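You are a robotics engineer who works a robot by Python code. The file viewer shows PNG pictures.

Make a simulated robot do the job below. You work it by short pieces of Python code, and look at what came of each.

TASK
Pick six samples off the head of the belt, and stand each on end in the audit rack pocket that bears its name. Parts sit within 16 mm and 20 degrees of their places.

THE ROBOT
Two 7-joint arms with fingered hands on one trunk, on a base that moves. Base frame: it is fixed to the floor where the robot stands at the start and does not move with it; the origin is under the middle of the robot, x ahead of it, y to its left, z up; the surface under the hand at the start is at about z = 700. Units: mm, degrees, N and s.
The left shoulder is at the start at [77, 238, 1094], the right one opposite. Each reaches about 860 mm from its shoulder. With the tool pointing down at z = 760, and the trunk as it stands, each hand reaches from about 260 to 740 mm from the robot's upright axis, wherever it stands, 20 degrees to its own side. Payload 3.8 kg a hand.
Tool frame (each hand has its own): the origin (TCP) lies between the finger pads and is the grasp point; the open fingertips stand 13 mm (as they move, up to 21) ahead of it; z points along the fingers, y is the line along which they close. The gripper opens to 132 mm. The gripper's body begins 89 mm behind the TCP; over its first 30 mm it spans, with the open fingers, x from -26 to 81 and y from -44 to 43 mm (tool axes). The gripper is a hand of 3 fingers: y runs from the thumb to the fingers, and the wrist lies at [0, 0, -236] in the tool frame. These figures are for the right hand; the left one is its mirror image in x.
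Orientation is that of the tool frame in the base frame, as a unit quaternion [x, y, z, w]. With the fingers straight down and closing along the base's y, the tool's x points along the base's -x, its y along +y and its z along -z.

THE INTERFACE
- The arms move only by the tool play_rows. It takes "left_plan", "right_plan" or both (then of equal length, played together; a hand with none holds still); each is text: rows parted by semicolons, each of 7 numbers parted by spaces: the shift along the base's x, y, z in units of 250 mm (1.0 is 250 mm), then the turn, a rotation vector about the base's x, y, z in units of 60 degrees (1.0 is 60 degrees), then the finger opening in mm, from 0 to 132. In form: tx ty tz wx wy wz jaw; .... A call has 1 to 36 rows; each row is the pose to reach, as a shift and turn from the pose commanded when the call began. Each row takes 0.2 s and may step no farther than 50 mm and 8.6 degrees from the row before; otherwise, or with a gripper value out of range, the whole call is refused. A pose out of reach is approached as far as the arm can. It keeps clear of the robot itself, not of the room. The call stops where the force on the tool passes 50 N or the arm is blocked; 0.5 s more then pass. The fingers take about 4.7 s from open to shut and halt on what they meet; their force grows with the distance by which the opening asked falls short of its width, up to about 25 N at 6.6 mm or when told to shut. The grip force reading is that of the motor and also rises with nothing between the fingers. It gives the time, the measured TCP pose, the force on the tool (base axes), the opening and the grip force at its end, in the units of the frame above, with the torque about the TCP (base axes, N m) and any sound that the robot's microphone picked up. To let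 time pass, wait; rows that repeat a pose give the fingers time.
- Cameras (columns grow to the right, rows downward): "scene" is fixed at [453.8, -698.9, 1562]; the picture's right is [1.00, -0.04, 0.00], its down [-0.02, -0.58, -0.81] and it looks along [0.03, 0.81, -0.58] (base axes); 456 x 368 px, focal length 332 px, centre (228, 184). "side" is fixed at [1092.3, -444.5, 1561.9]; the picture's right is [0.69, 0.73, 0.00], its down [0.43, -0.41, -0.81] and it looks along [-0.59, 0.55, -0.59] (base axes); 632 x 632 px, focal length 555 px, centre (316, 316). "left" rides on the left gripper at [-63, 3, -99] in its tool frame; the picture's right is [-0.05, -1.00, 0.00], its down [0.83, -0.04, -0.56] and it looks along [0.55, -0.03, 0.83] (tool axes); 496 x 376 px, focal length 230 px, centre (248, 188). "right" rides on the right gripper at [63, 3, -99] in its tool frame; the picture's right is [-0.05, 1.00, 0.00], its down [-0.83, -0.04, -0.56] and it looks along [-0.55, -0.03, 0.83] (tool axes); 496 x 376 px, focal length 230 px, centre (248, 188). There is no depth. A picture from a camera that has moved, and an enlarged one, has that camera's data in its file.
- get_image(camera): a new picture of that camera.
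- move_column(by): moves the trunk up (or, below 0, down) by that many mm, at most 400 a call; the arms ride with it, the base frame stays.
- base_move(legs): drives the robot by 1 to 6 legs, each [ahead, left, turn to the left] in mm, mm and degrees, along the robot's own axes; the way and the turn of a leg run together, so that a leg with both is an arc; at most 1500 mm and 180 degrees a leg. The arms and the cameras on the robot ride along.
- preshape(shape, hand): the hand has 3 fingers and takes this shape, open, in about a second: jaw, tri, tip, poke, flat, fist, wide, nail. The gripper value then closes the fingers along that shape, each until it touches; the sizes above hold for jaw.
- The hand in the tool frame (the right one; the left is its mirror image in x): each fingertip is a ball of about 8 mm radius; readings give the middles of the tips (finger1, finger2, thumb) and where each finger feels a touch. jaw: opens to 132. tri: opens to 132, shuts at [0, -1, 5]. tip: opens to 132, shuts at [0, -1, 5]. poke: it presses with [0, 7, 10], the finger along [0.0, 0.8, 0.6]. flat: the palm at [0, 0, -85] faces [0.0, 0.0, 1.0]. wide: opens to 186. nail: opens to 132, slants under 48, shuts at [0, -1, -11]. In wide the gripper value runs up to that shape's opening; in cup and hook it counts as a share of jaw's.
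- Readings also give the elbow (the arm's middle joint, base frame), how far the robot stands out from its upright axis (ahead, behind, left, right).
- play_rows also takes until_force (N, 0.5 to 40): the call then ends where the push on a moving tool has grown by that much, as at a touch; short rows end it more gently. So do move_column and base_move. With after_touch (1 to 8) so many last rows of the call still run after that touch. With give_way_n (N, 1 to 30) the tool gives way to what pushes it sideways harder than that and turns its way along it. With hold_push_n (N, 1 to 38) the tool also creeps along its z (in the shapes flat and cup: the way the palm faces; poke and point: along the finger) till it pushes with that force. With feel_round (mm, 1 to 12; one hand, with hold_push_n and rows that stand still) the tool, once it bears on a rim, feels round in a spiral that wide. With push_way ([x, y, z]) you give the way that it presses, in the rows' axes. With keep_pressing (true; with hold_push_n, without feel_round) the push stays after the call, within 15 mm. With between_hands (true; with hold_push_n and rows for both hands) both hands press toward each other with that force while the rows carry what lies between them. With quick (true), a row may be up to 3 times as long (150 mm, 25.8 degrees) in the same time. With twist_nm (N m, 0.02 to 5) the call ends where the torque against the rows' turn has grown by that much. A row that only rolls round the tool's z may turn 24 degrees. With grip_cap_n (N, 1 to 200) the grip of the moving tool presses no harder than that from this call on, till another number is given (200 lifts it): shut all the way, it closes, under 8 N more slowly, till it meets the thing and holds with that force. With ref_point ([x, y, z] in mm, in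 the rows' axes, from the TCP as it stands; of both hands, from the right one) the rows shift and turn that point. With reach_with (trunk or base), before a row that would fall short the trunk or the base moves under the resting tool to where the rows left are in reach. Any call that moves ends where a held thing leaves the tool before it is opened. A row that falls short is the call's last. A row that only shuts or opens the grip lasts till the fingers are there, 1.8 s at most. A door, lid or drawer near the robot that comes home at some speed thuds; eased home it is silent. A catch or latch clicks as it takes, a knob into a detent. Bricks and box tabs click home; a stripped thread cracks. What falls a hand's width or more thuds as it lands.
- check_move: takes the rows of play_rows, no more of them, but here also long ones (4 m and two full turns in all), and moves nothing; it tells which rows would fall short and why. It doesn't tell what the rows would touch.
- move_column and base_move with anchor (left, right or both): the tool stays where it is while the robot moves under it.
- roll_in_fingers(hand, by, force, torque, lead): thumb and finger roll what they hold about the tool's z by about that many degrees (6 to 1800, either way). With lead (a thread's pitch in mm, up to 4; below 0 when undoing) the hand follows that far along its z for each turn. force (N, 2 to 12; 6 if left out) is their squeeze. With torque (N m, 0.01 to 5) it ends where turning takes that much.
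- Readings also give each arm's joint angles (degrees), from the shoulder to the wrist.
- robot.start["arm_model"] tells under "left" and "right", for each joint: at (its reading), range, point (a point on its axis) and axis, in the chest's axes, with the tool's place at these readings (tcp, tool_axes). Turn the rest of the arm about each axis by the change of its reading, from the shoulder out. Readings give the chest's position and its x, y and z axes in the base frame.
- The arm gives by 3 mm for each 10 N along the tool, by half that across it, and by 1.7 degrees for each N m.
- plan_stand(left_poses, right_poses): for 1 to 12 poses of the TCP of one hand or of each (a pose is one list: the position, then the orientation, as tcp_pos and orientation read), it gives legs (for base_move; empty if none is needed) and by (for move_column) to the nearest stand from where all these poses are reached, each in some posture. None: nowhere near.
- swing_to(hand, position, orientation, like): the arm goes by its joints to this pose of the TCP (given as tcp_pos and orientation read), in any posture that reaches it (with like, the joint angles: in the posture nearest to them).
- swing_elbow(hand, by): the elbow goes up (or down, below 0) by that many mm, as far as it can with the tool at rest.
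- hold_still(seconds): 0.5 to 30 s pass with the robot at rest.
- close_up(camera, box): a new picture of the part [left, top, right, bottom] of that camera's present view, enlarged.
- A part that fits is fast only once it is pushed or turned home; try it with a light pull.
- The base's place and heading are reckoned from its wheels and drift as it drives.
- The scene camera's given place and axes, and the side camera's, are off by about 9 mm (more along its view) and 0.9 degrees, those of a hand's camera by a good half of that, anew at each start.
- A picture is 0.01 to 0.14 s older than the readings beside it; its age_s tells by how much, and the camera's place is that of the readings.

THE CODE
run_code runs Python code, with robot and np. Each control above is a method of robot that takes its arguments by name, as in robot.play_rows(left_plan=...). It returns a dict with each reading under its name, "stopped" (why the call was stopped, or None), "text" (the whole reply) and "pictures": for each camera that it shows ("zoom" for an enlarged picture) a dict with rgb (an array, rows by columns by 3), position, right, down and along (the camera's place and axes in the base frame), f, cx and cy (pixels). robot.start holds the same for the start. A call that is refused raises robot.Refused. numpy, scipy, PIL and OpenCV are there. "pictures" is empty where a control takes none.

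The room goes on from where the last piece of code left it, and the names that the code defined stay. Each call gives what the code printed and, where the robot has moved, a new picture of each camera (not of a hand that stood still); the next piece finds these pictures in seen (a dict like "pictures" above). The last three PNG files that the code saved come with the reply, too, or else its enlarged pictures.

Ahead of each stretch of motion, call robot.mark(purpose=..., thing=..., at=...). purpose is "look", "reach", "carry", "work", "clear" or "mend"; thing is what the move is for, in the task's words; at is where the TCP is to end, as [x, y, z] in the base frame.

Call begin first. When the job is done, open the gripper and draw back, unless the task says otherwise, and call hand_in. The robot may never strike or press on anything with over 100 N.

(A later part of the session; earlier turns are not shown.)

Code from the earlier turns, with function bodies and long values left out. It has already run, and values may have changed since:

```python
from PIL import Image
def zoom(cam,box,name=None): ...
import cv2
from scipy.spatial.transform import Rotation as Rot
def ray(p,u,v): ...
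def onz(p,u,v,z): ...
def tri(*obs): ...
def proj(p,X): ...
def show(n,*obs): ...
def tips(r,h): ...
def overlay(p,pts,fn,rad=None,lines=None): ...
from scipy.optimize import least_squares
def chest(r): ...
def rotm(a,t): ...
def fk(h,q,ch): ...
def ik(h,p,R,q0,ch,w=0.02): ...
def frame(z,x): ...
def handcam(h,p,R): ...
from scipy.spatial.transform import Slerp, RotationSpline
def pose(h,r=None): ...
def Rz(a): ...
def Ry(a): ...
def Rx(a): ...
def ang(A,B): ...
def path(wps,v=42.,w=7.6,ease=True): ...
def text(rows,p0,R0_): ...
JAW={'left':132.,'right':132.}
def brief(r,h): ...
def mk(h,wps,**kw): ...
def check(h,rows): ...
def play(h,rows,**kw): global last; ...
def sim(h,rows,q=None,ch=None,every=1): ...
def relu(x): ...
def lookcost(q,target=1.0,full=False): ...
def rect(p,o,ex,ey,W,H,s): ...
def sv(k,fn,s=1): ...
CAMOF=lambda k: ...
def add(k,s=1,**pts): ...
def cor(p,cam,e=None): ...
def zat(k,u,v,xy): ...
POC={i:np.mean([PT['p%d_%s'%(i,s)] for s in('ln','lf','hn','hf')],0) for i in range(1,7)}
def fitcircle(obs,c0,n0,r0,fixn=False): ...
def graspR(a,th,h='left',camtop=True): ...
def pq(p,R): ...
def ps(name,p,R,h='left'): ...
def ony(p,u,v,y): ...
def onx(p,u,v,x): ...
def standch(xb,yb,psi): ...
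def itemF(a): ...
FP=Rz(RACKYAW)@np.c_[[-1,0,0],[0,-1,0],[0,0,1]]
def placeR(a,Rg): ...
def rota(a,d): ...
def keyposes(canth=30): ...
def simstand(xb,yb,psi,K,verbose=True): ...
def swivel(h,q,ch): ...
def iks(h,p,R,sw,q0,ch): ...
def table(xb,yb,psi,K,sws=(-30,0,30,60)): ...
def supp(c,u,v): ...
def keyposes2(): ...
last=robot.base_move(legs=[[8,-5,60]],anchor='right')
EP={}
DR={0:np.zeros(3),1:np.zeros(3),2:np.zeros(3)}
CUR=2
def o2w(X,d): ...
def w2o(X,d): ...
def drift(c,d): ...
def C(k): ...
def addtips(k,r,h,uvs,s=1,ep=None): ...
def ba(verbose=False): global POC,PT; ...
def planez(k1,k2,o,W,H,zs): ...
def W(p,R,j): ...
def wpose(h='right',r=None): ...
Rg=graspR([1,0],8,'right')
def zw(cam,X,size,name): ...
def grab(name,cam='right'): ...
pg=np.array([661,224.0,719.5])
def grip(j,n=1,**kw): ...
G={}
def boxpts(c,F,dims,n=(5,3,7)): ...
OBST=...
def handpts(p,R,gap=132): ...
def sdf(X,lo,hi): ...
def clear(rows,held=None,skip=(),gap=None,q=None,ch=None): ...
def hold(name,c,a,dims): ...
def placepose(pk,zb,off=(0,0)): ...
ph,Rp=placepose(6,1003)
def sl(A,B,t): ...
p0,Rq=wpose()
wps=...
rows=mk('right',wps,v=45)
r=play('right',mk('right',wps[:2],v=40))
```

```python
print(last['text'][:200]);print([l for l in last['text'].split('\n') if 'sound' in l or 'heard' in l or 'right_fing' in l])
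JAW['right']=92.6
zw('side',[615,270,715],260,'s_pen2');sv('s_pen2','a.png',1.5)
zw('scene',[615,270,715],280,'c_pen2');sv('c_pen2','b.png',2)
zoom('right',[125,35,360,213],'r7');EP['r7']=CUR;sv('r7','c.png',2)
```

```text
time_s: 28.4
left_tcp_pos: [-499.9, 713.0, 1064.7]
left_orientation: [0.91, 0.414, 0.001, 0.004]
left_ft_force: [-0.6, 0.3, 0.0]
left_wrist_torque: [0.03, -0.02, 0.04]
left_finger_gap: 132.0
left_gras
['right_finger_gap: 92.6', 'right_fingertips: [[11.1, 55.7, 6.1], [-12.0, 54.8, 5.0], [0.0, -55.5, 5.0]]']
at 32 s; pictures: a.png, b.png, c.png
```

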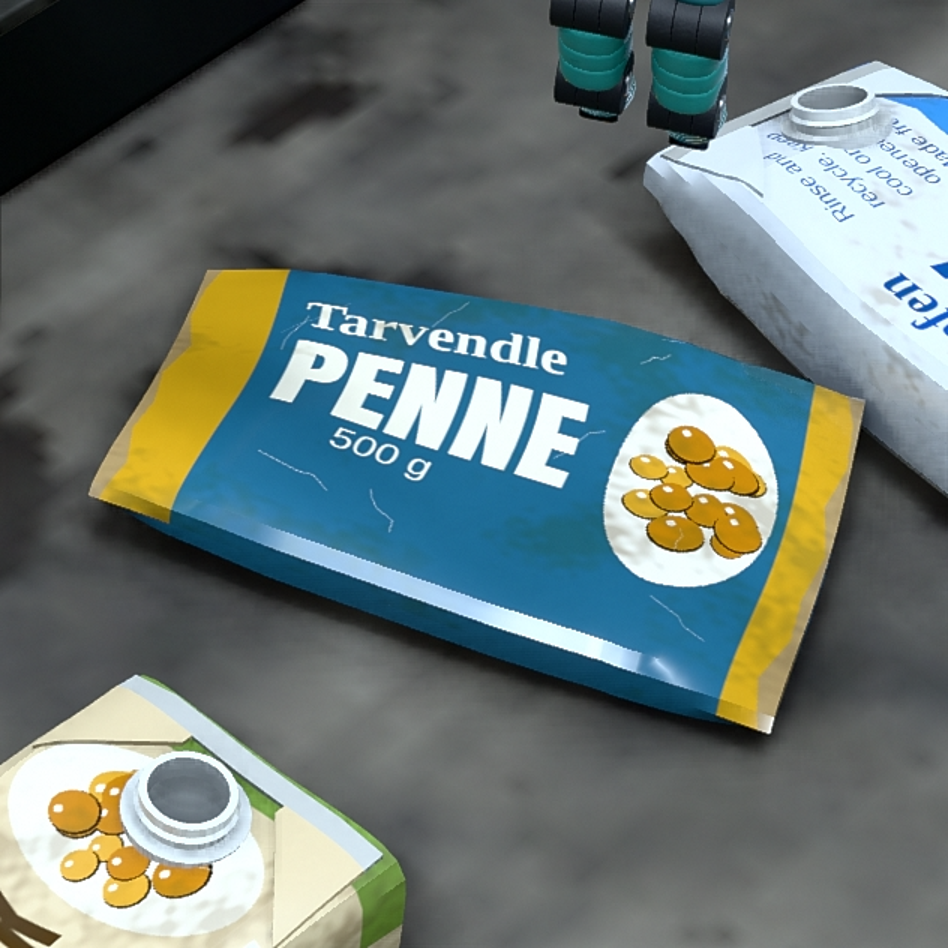

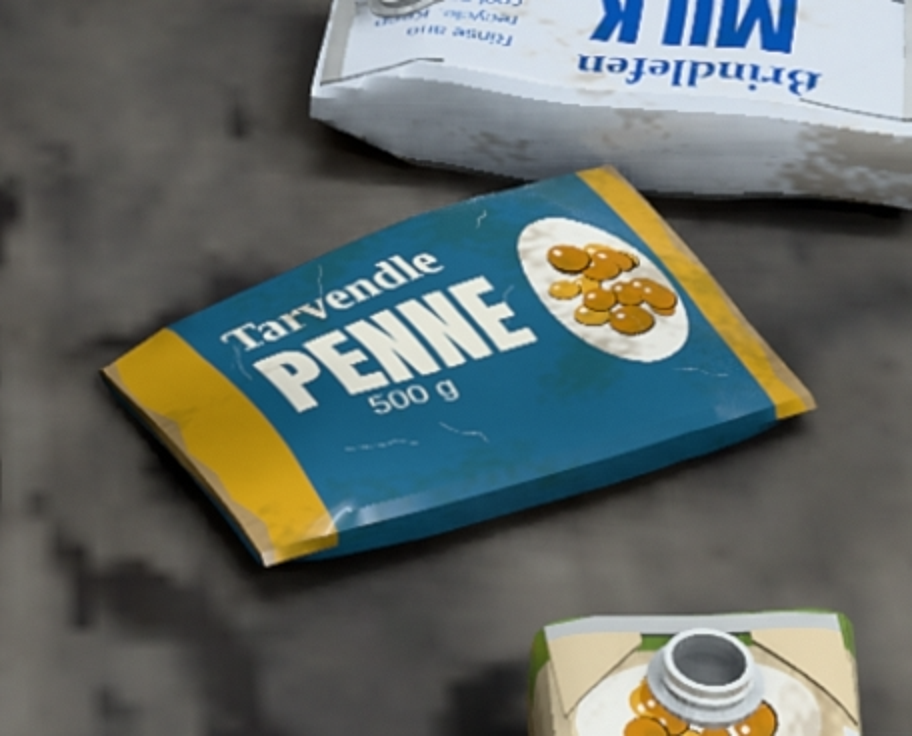

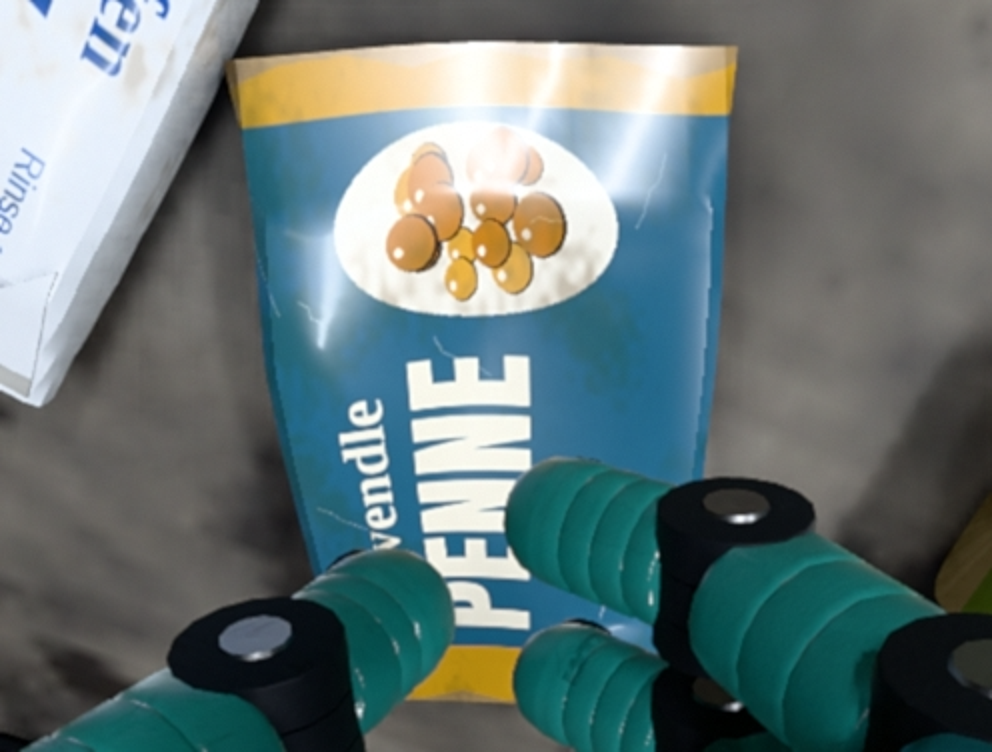

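```python
def T3(*obs):
    x,e=tri(*[(C(k),(u+.5)/s,(v+.5)/s) for k,s,u,v in obs]);return x,e
N={}
for n,obs in dict(pen1=[('s_pen2',1.5,88,495),('c_pen2',2,266,567),('r6',2,565,408)],pen2=[('s_pen2',1.5,208,270),('c_pen2',2,101,370),('r6',2,416,402)],pen3=[('s_pen2',1.5,866,399),('c_pen2',2,611,166),('r7',2,225,62)],pen4=[('s_pen2',1.5,771,734),('c_pen2',2,817,407),('r7',2,738,45)],penP=[('s_pen2',1.5,269,398),('c_pen2',2,298,413),('r7',2,529,628)],penE=[('s_pen2',1.5,566,487),('c_pen2',2,537,340),('r7',2,529,354)],pen_o=[('s_pen2',1.5,689,444),('c_pen2',2,568,258),('r7',2,412,243)],pen_y1=[('s_pen2',1.5,290,270),('c_pen2',2,168,326),('r6',2,408,378)],pen_y2=[('s_pen2',1.5,815,384),('c_pen2',2,574,172),('r7',2,241,128)],seam1=[('s_pen2',1.5,169,522),('c_pen2',2,339,546),('r6',2,571,381)],seam2=[('s_pen2',1.5,719,716),('c_pen2',2,778,419),('r7',2,732,114)]).items():
    N[n],e=T3(*obs);print(n,N[n],e,PT.get(n))
def kabsch(A,B):
    A=np.array(A);B=np.array(B);a=A.mean(0);b=B.mean(0);R=Rot.align_vectors(B-b,A-a)[0].as_matrix();t=b-R@a;print('rms',np.linalg.norm(A@R.T+t-B,axis=1).round(1),'ypr',Rot.from_matrix(R).as_euler('ZYX',degrees=True));return R,t
ks=[k for k in N if k in PT];Rm,tm=kabsch([PT[k] for k in ks],[N[k] for k in ks])
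print('centre',Rm@[620.7,225.3,713.6]+tm)
def moved(c,R,t):
    q=dict(c);q['position']=R.T@(c['position']-t)
    for k in('right','down','along'): q[k]=R.T@c[k]
    return q
cs=moved(C('s_pen2'),Rm,tm);cc=moved(C('c_pen2'),Rm,tm)
ims=[rect(c,[510,163.2,740],[1,0,0],[0,0,-1],220,50,4) for c in(cs,cc,C('s_pen'),C('r_pen'))]
for im in ims:
    for z in(701,710,720): cv2.line(im,(0,(740-z)*4),(880,(740-z)*4),(255,0,0),1)
    for x in range(520,730,20): cv2.line(im,((x-510)*4,185),((x-510)*4,200),(255,255,0),1)
Image.fromarray(np.vstack(ims)).save('a.png')
print('milk check',1.5*proj(C('s_pen2'),PT['milk_c']),1.5*proj(C('s_pen2'),PT['milks']))
```

```text
pen1 [546.5 185.2 717.7] [0.6, 0.5, 1.0] [524.2 172.2 717.3]
pen2 [503.1 283.9 709.2] [0.3, 0.2, 0.2] [526.  280.5 708.6]
pen3 [673.9 366.7 720.9] [0.8, 0.7, 0.6] [717.2 284.1 720.8]
pen4 [723.3 256.2 710.5] [0.8, 0.3, 0.6] [714.7 162.9 710.3]
penP [561.3 243.  725.3] [0.3, 0.6, 0.6] [562.1 218.5 725.4]
penE [638.8 275.8 724.3] [1.0, 1.0, 0.8] [646.3 216.1 724.2]
pen_o [653.  313.2 725.5] [0.2, 0.6, 0.6] [675.1 244.1 725.3]
pen_y1 [524.7 295.4 716.2] [0.2, 0.5, 0.4] [550.8 282.3 715.4]
pen_y2 [661.5 359.7 723.3] [0.5, 0.7, 0.6] [702.4 283.8 722. ]
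seam1 [568.9 192.5 718.7] [1.2, 0.6, 1.2] None
seam2 [710.2 250.7 711.1] [1.1, 0.3, 0.9] None
rms [0.7 0.6 1.  0.2 0.7 0.3 0.4 0.6 1.1] ypr [24.8  0.   0.3]
centre [611.7 273.3 713.9]
milk check [658.1 157.4] [829.1  98.7]
at 32 s; pictures: a.png
```

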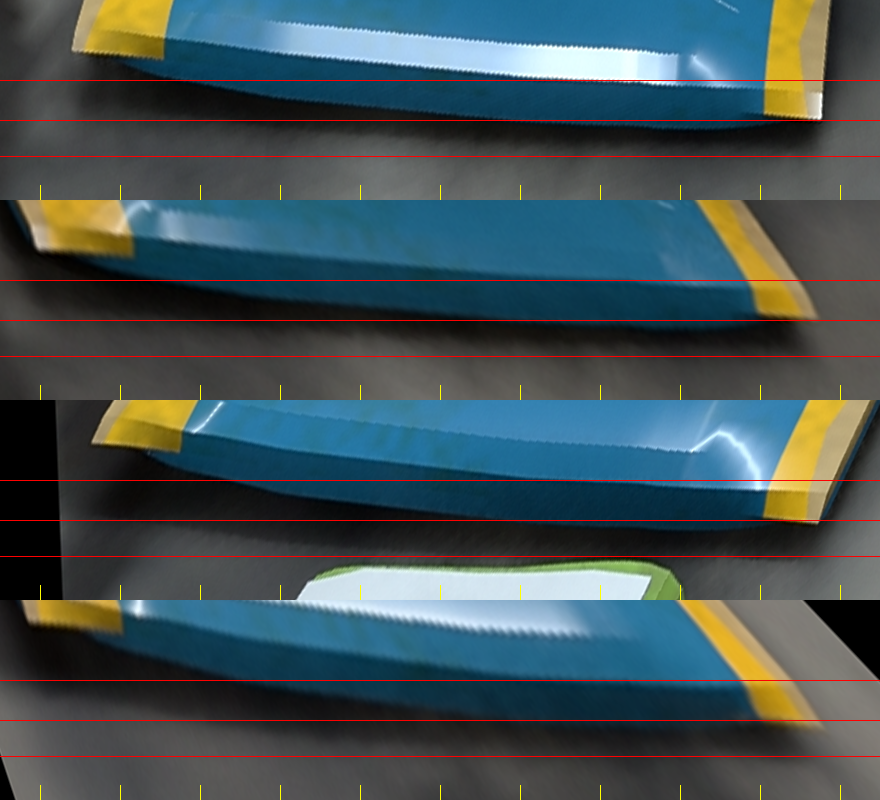

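```python
pg=Rm@[634,225.2,713.6]+tm;a2=Rm[:2,0];Rg=graspR(a2,6,'right');pg[2]=714.5;print(pg)
robot.mark(purpose='mend',thing='penne box',at=[float(x) for x in w2o(pg,DR[CUR])])
last=robot.preshape(shape='jaw',hand='right');brief(last,'right');JAW['right']=132
r=play('right',mk('right',[W(pg+[3,0,80],Rg,132),W(pg+[0,0,36],Rg,132)]))
print(wpose()[0])
c=grab('r8');sv('r8','a.png',2)
for n in ['pen1','pen2','pen3','pen4','penP','penE']: print(n,2*proj(c,N[n]))
```

```text
[623.8 278.8 714.5]
t 32.5 stopped: None | pos [641.8 281.5 885. ] z [0.034, 0.024, -0.999] x [0.904, 0.425, 0.041] | F [0.6, 0.0, 0.1] T [0.03, 0.03, -0.01] gap 94.1 grip 0.0
  q [84.7, 115.5, -72.4, 110.6, 103.7, -71.8, 140.4] elbow [532.2, 5.1, 1197.6] chest [29.9, 225.2, 1095.5] base [13.2, 197.4, 58.8]
t 34.2 stopped: None | pos [621.6 276.7 750. ] z [-0.092, -0.049, -0.995] x [0.903, 0.416, -0.104] | F [0.4, 0.0, -0.1] T [0.03, -0.01, 0.0] gap 132.0 grip 0.1
  q [73.4, 102.8, -79.0, 104.1, 101.2, -60.4, 140.7] elbow [562.6, 48.5, 1149.5] chest [29.8, 225.2, 1095.5] base [13.1, 197.3, 58.8]
   right joints allow a turn about the tool's z of [30.0, -310.0]
[624.6 276.9 750. ]
pen1 [611.9 509.6]
pen2 [381.3 499.4]
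pen3 [153.1 -35.7]
pen4 [756.1 -58.2]
penP [509.5 474.2]
penE [510.9 281.6]
at 34 s; pictures: scene, right, side, a.png
```

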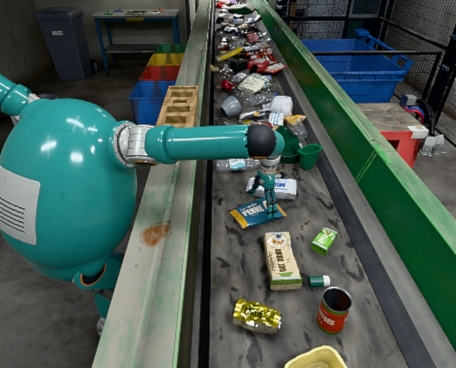

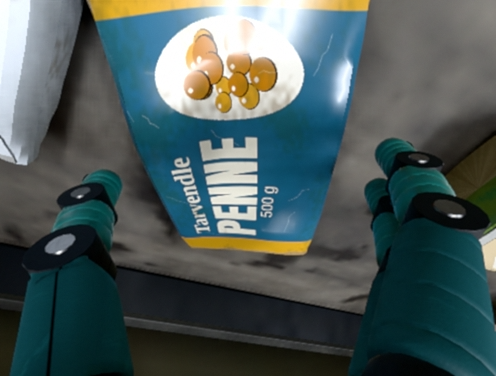

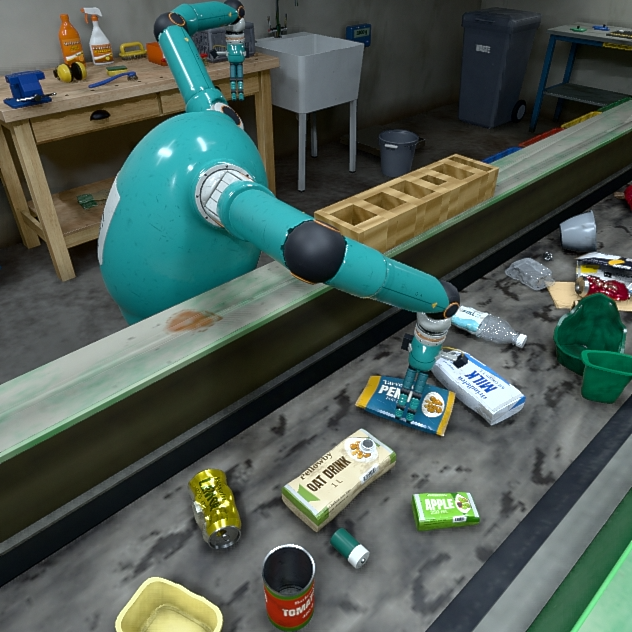

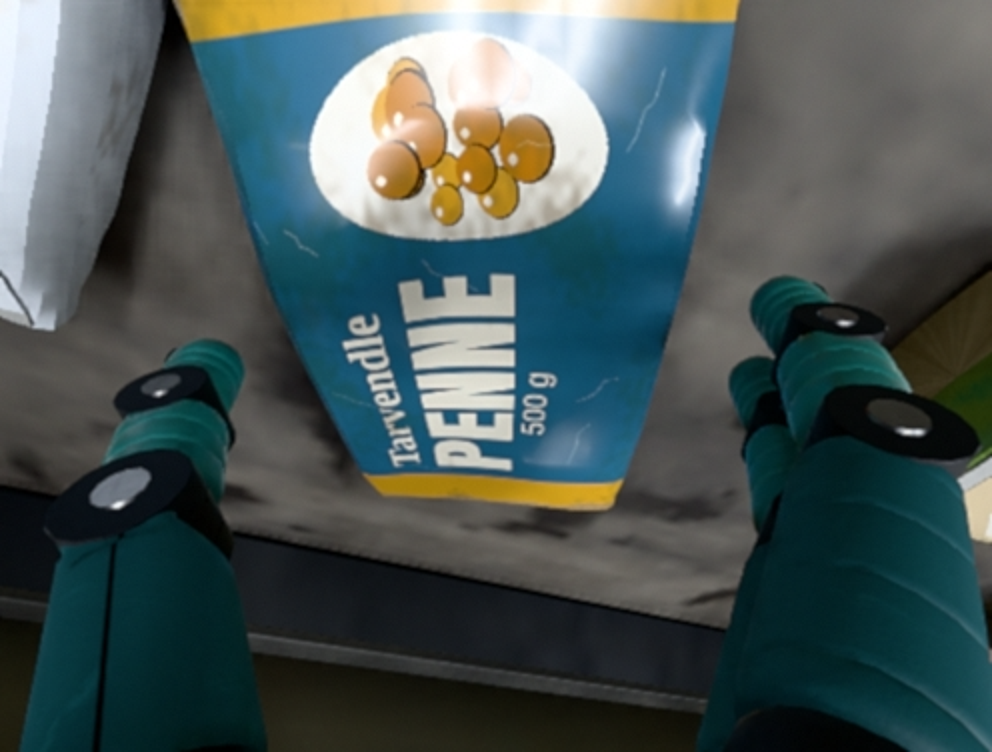

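```python
pg=np.array([624,278.2,714.0])
r=play('right',mk('right',[W(pg+[0,0,22],Rg,132),W(pg,Rg,132)],v=10),until_force=3)
print(wpose()[0],[o2w(t,DR[CUR]) for t in tips(last,'right')])
zw('side',pg+[-10,0,10],260,'s_t');sv('s_t','a.png',1.3)
```

```text
t 36.1 stopped: None | pos [622.3 278.5 712.8] z [-0.095, -0.041, -0.995] x [0.904, 0.414, -0.104] | F [-0.3, 0.2, 0.7] T [0.02, 0.01, 0.03] gap 132.0 grip 0.0
  q [70.5, 98.7, -80.1, 100.8, 99.8, -56.4, 140.6] elbow [567.1, 58.2, 1126.7] chest [29.9, 225.2, 1095.5] base [13.2, 197.4, 58.8]
   right joints allow a turn about the tool's z of [30.0, -310.0]
[625.3 278.7 712.8] [array([666.4, 215.6, 706.6]), array([645.1, 206.3, 709. ]), array([592.7, 347. , 709.2])]
at 36 s; pictures: scene, right, side, a.png
```

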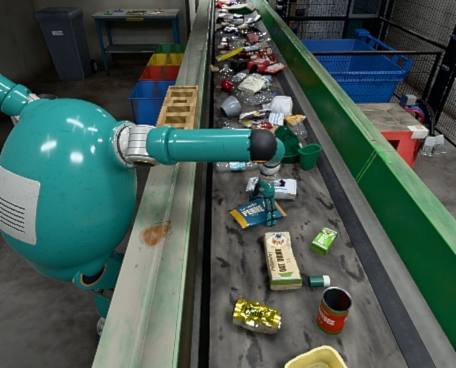

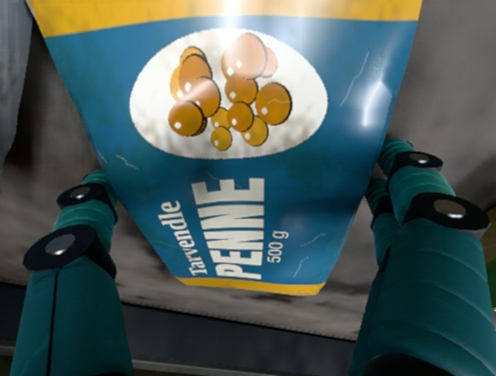

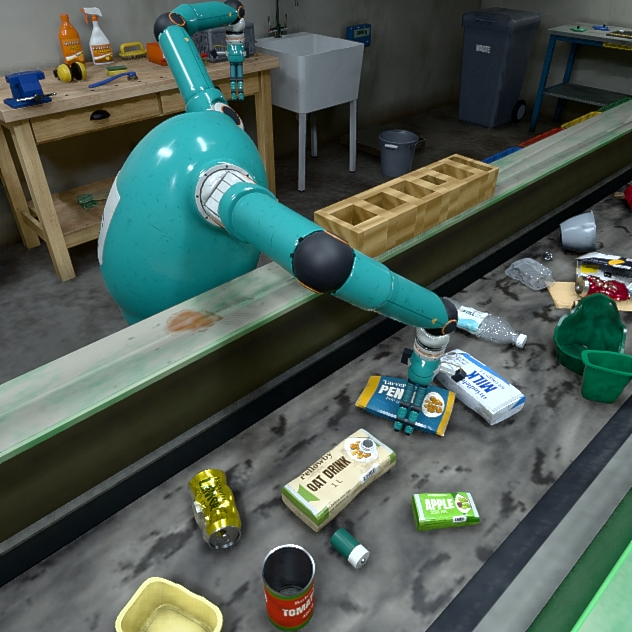

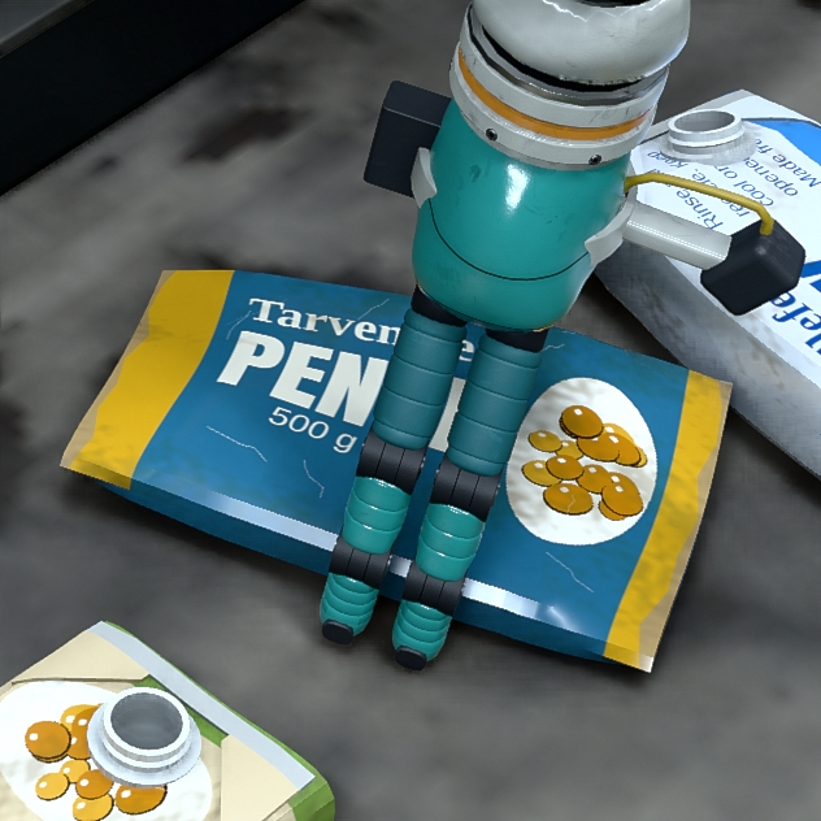

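```python
grab('r9');hold('penne',Rm@[620.7,225.3,713.6]+tm,a2,[125,25,193]);p_,R_=wpose();G['feat']={k:R_.T@(v-p_) for k,v in N.items()}
r=grip(108,grip_cap_n=18);print(r['right_fingertips']);grab('r10')
p0,Rq=wpose()
r=play('right',mk('right',[W(p0+[0,0,45],Rq,108)],v=12));print(r['right_fingertips'])
grab('r11');sv('r9','a.png',2);sv('r10','b.png',2);sv('r11','c.png',2)
```

```text
t 37.2 stopped: None | pos [621.5 280.2 714.6] z [-0.092, -0.047, -0.995] x [0.904, 0.414, -0.103] | F [1.0, -0.6, 1.7] T [-0.11, -0.06, -0.02] gap 122.3 grip 17.5
  q [70.6, 98.8, -80.0, 100.9, 99.6, -56.6, 140.8] elbow [568.6, 61.0, 1127.8] chest [29.7, 225.1, 1095.5] base [13.2, 197.3, 58.8]
   left_mean force [0.05, -0.07, 0.06]
   right_mean force [-0.16, -0.29, 1.27]
   right_touch [[12.2, 62.4, 3.2], [-11.2, 61.0, 2.9], [0.1, -58.2, -3.9]]
   right joints allow a turn about the tool's z of [30.0, -310.0]
[[12.2, 66.6, 6.6], [-12.7, 66.2, 6.2], [0.0, -65.3, 6.7]]
t 38.5 stopped: None | pos [618.4 279.1 759.4] z [-0.095, -0.043, -0.995] x [0.904, 0.414, -0.104] | F [-0.3, -0.3, -0.2] T [0.02, 0.01, 0.05] gap 121.3 grip 17.8
  q [72.8, 103.7, -77.1, 104.9, 102.0, -61.3, 140.8] elbow [560.7, 48.1, 1153.7] chest [29.9, 225.2, 1095.5] base [13.2, 197.3, 58.8]
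   right_touch [[11.9, 61.3, 2.0], [-11.7, 60.3, 3.6], [-0.1, -59.3, -5.9]]
   right joints allow a turn about the tool's z of [30.0, -310.0]
[[12.2, 66.6, 6.6], [-11.6, 66.5, 6.3], [0.0, -65.3, 6.7]]
at 39 s; pictures: scene, right, side, a.png, b.png, c.png
```

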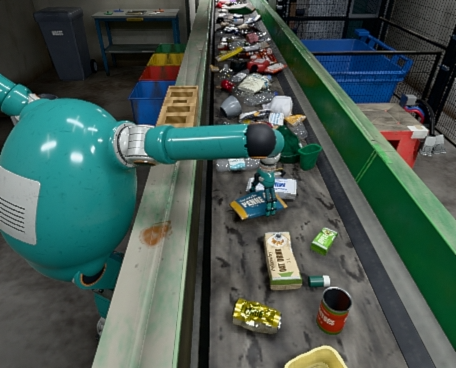

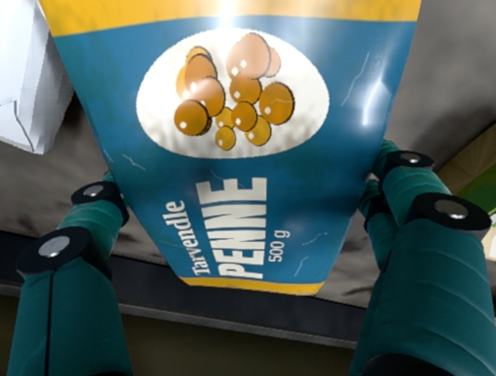

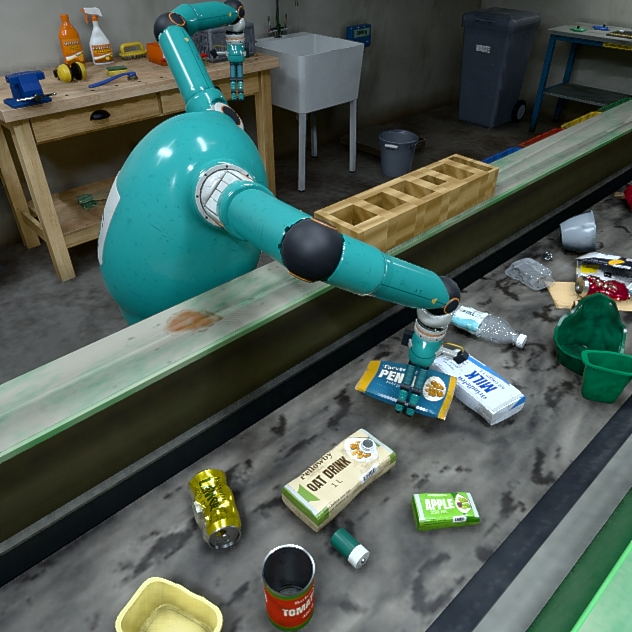

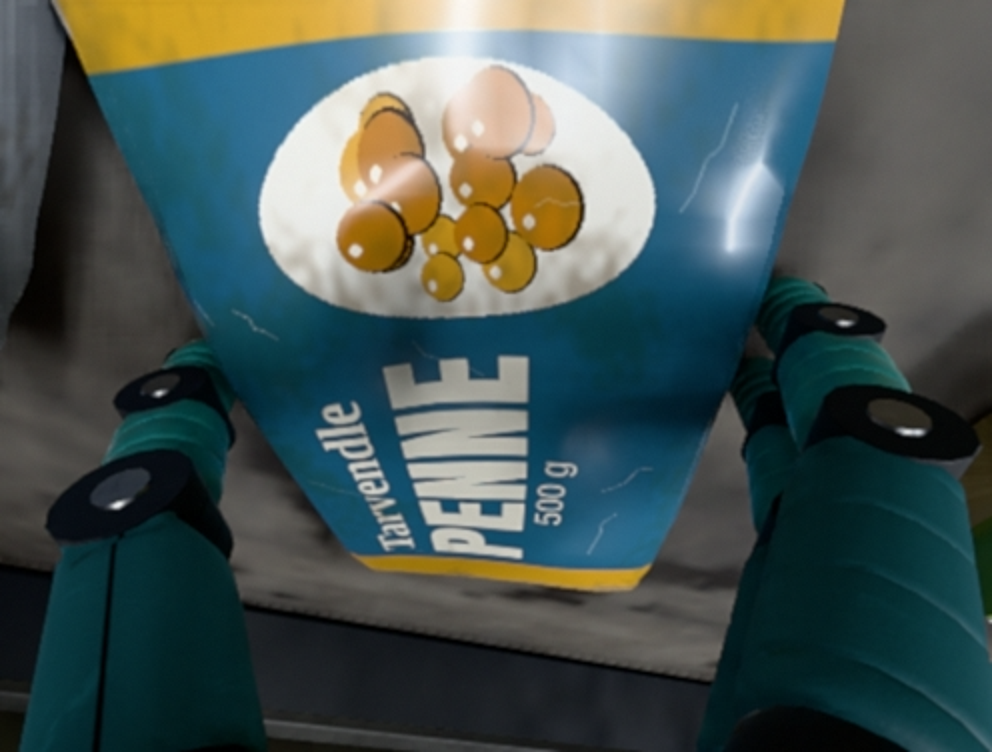

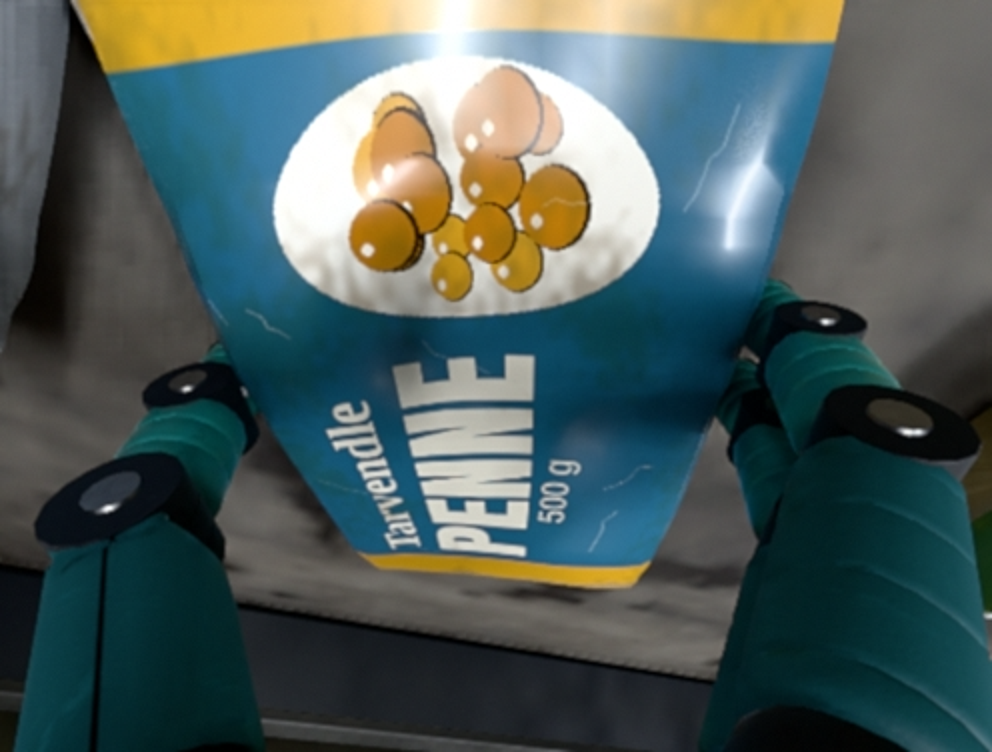

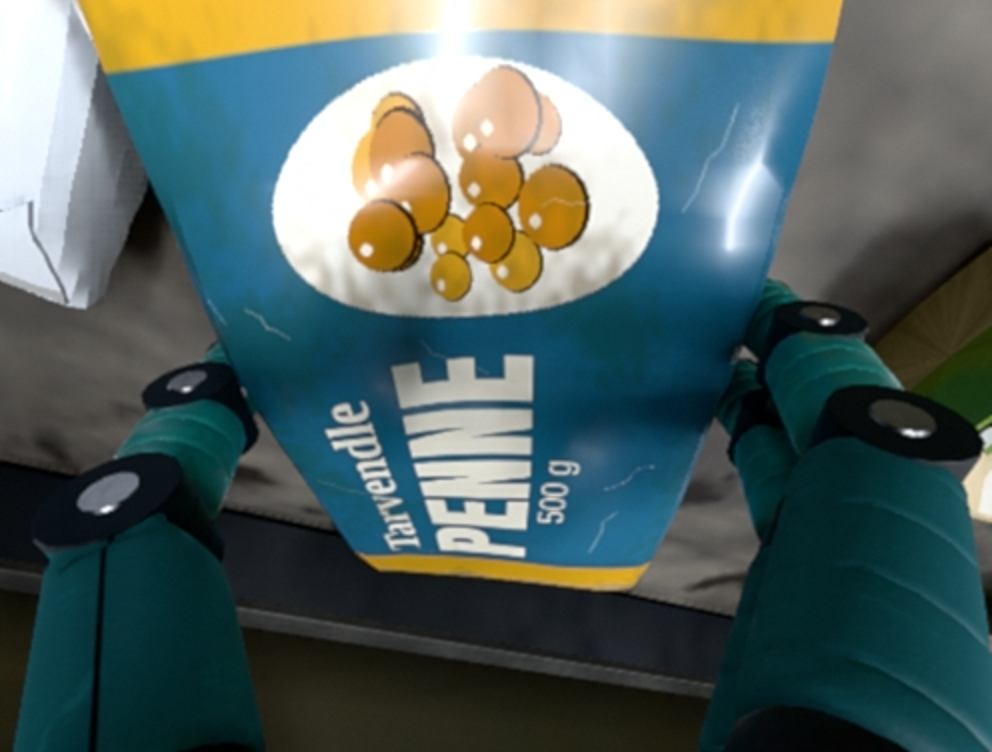

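```python
def fitheld(obs,sig=(5,5)):
    p,R=wpose();cs={k:C(k) for k,_,_ in obs}
    def f(x):
        Rr=Rot.from_rotvec(np.radians(x[3:])).as_matrix();r=[]
        for k,s,pts in obs:
            c=cs[k]
            for n,uv in pts.items():
                X=p+R@(Rr@G['feat'][n]+x[:3]);r.append((proj(c,X)-(np.array(uv)+.5)/s)*((X-c['position'])@c['along'])/c['f'])
        return np.r_[np.concatenate(r),x[:3]/sig[0]*.5,x[3:]/sig[1]*.5]
    s=least_squares(f,np.zeros(6),loss='soft_l1');x=s.x;Rr=Rot.from_rotvec(np.radians(x[3:])).as_matrix()
    print('in-hand change',np.round(x,2).tolist(),'res',np.linalg.norm(s.fun[:-6].reshape(-1,2),axis=1))
    G['feat']={k:Rr@v+x[:3] for k,v in G['feat'].items()};G['c']=Rr@G['c']+x[:3];G['F']=Rr@G['F'];G['pts']=boxpts(G['c'],G['F'],G['dims'])
def heldinfo(pk):
    p,R=wpose();c=p+R@G['c'];F=R@G['F'];b=c-F[:,2]*G['dims'][2]/2
    print('bottom centre',b,'off pocket',b[:2]-POC[pk][:2],'turn off (x,y,z)',np.degrees(Rot.from_matrix(F@FP.T).as_rotvec()))
def featpx(k,s=1):
    p,R=wpose();print(k,{n:tuple(int(round(t)) for t in s*proj(C(k),p+R@v)) for n,v in G['feat'].items()})
fitheld([('r11',2,dict(pen1=(634,591),pen2=(378,570),penP=(525,557),penE=(534,354),pen_o=(384,235),pen_y1=(360,554),pen_y2=(106,73),seam2=(835,42)))])
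ph,Rp=placepose(6,1002);print(ph,np.round(Rp,3).tolist())
p0,Rq=wpose();Rb=Rz(-24.8)@Rq
wps=[W([632,350,900],Rz(40)@Ry(-14)@Rb,108),W([550,610,1080],Rz(66)@Ry(-50)@Rb,108),W(ph+[48,-35,18],sl(Rz(66)@Ry(-50)@Rb,Rp,.87),108),W(ph,Rp,108)]
rows=mk('right',wps,v=34,w=6);check('right',rows);clear(rows,G['pts'],gap=120)
```

```text
in-hand change [1.99, 2.95, 3.39, -0.57, -1.26, 0.3] res [2.8 0.6 0.4 0.4 0.5 1.8 1.  0.6]
[ 299.4  899.7 1111.4] [[-0.005, 1.0, -0.002], [0.082, 0.002, 0.997], [0.997, 0.004, -0.082]]
28 rows: every row is in reach
right fingertips at the last pose, as now bent (base frame): [[367.0, 908.0, 1123.0], [366.0, 906.0, 1099.0], [234.0, 906.0, 1111.0]]
0 [624. 285. 775.] [ 74. 105. -76. 106. 101. -63. 141.] e0 elbz 1157  hand 6 milk; arm 140 ledge; obj 3 milk;
1 [628. 297. 806.] [ 77. 107. -74. 108. 101. -65. 140.] e0 elbz 1167  hand 37 milk; arm 141 ledge; obj 34 milk;
2 [630. 310. 836.] [ 79. 108. -71. 110. 100. -68. 139.] e0 elbz 1175  hand 67 milk; arm 142 ledge; obj 63 milk;
3 [632. 326. 865.] [ 82. 109. -69. 111.  99. -71. 138.] e0 elbz 1179  hand 96 milk; arm 143 ledge; obj 88 milk;
4 [632. 344. 893.] [ 85. 108. -66. 112.  98. -73. 137.] e0 elbz 1181  hand 123 milk; arm 143 ledge; obj 111 milk;
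5 [631. 366. 918.] [ 87. 108. -64. 112.  97. -74. 136.] e0 elbz 1183  hand 150 milk; arm 144 ledge; obj 125 ledge;
6 [628. 389. 942.] [ 90. 107. -62. 113.  95. -75. 136.] e0 elbz 1183  hand 169 milk; arm 145 ledge; obj 125 ledge;
7 [623. 413. 964.] [ 92. 105. -60. 113.  94. -76. 137.] e0 elbz 1181  hand 180 rack; arm 146 ledge; obj 125 ledge;
8 [616. 438. 985.] [ 94. 102. -58. 112.  92. -77. 137.] e0 elbz 1179  hand 174 rack; arm 146 ledge; obj 125 ledge;
9 [ 608.  464. 1004.] [ 97.  99. -57. 112.  90. -77. 138.] e0 elbz 1177  hand 167 rack; arm 147 ledge; obj 123 rack;
10 [ 599.  490. 1022.] [ 99.  96. -56. 111.  87. -78. 138.] e0 elbz 1175  hand 161 rack; arm 148 ledge; obj 117 rack;
11 [ 589.  517. 1038.] [101.  92. -55. 111.  85. -78. 138.] e0 elbz 1173  hand 156 rack; arm 149 ledge; obj 111 rack;
12 [ 578.  545. 1053.] [103.  89. -55. 110.  81. -78. 138.] e0 elbz 1171  hand 151 rack; arm 149 ledge; obj 104 rack;
13 [ 566.  573. 1066.] [105.  85. -55. 109.  78. -77. 138.] e0 elbz 1169  hand 146 rack; arm 150 ledge; obj 98 rack;
14 [ 554.  602. 1077.] [106.  82. -55. 107.  74. -75. 138.] e0 elbz 1167  hand 140 rack; arm 150 ledge; obj 91 rack;
15 [ 540.  631. 1086.] [106.  78. -56. 106.  71. -72. 139.] e0 elbz 1163  hand 134 rack; arm 150 ledge; obj 82 rack;
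16 [ 524.  659. 1094.] [107.  75. -56. 105.  67. -70. 140.] e0 elbz 1159  hand 129 rack; arm 150 ledge; obj 71 rack;
17 [ 506.  686. 1101.] [107.  71. -56. 104.  63. -67. 141.] e0 elbz 1154  hand 125 rack; arm 151 ledge; obj 59 rack;
18 [ 487.  713. 1108.] [107.  67. -56. 102.  59. -65. 142.] e0 elbz 1149  hand 122 rack; arm 151 ledge; obj 46 rack;
19 [ 467.  739. 1113.] [108.  63. -57. 100.  54. -62. 143.] e0 elbz 1144  hand 122 rack; arm 151 ledge; obj 33 rack;
20 [ 446.  764. 1118.] [108.  59. -57.  98.  50. -59. 144.] e0 elbz 1138  hand 124 rack; arm 151 ledge; obj 27 rack;
21 [ 424.  788. 1123.] [108.  55. -58.  95.  45. -56. 145.] e0 elbz 1131  hand 129 rack; arm 138 rack; obj 29 rack;
22 [ 402.  812. 1126.] [108.  51. -58.  92.  40. -53. 147.] e0 elbz 1123  hand 125 rack; arm 123 rack; obj 31 rack;
23 [ 378.  836. 1128.] [108.  46. -58.  89.  35. -50. 148.] e0 elbz 1114  hand 119 rack; arm 107 rack; obj 32 rack;
24 [ 354.  859. 1129.] [107.  42. -58.  85.  29. -46. 149.] e0 elbz 1104  hand 112 rack; arm 91 rack; obj 32 rack;
25 [ 329.  880. 1125.] [106.  37. -58.  81.  23. -42. 151.] e0 elbz 1092  hand 101 rack; arm 74 rack; obj 28 rack;
26 [ 310.  893. 1116.] [105.  33. -58.  78.  17. -40. 152.] e0 elbz 1079  hand 88 rack; arm 58 rack; obj 20 rack;
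27 [ 299.  900. 1111.] [105.  31. -58.  76.  14. -38. 153.] e0 elbz 1072  hand 81 rack; arm 49 rack; obj 15 rack;
at 39 s; pictures: scene, side
```

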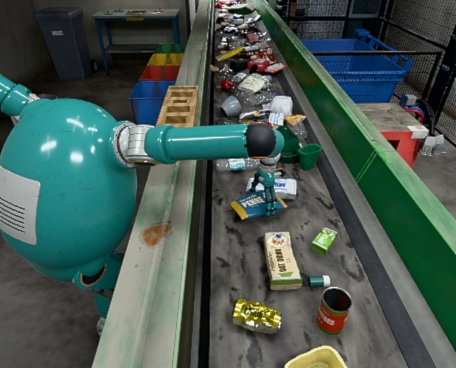

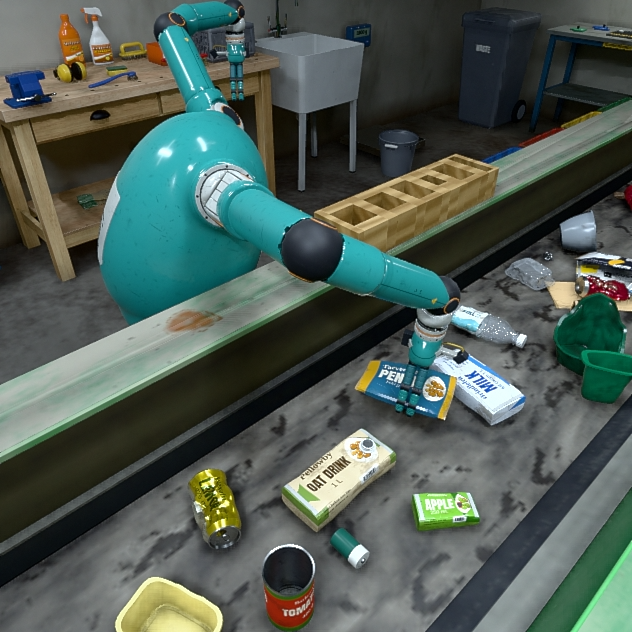

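```python
robot.mark(purpose='carry',thing='penne box',at=[299,900,1026])
wps=[W(p0+[2,2,35],Rq,108)]+wps
rows=mk('right',wps,v=34,w=6)
r=play('right',rows);print(r['right_fingertips']);heldinfo(6)
c=grab('r12');sv('r12','a.png',2);featpx('r12',2)
zw('side',np.r_[POC[6][:2],1070],290,'s_t');sv('s_t','b.png',1.5);featpx('s_t',1.5)
zw('scene',np.r_[POC[6][:2],1070],340,'c_t');sv('c_t','c.png',2);featpx('c_t',2)
```

```text
t 44.6 stopped: None | pos [ 300.6  900.5 1110.8] z [-0.003, 0.997, -0.079] x [-0.003, 0.079, 0.997] | F [0.0, 0.7, 0.0] T [0.03, -0.01, 0.04] gap 120.9 grip 17.6
  q [101.7, 29.0, -52.5, 76.0, 14.7, -38.6, 147.2] elbow [435.5, 407.9, 1059.8] chest [29.9, 225.1, 1095.6] base [13.1, 197.3, 58.8]
   right_touch [[11.9, 61.3, 1.6], [-11.1, 59.1, 3.1], [0.0, -59.3, -4.9]]
   right joints allow a turn about the tool's z of [110.0, -360.0]
[[12.2, 66.6, 6.6], [-11.6, 66.5, 6.3], [0.0, -65.3, 6.7]]
bottom centre [ 303.9  902.6 1001.4] off pocket [2.3 0.5] turn off (x,y,z) [0.2 0.1 0.2]
r12 {'pen1': (637, 586), 'pen2': (372, 567), 'pen3': (44, -61), 'pen4': (873, -89), 'penP': (520, 553), 'penE': (527, 346), 'pen_o': (377, 228), 'pen_y1': (351, 550), 'pen_y2': (99, 61), 'seam1': (655, 556), 'seam2': (834, 28)}
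s_t {'pen1': (586, 740), 'pen2': (314, 636), 'pen3': (376, 23), 'pen4': (752, 101), 'penP': (466, 588), 'penE': (523, 314), 'pen_o': (457, 196), 'pen_y1': (309, 566), 'pen_y2': (367, 75), 'seam1': (606, 670), 'seam2': (739, 153)}
c_t {'pen1': (623, 558), 'pen2': (343, 548), 'pen3': (278, 34), 'pen4': (620, 29), 'penP': (494, 468), 'penE': (484, 237), 'pen_o': (399, 158), 'pen_y1': (332, 491), 'pen_y2': (285, 78), 'seam1': (627, 498), 'seam2': (621, 71)}
at 45 s; pictures: scene, right, side, a.png, b.png, c.png
```

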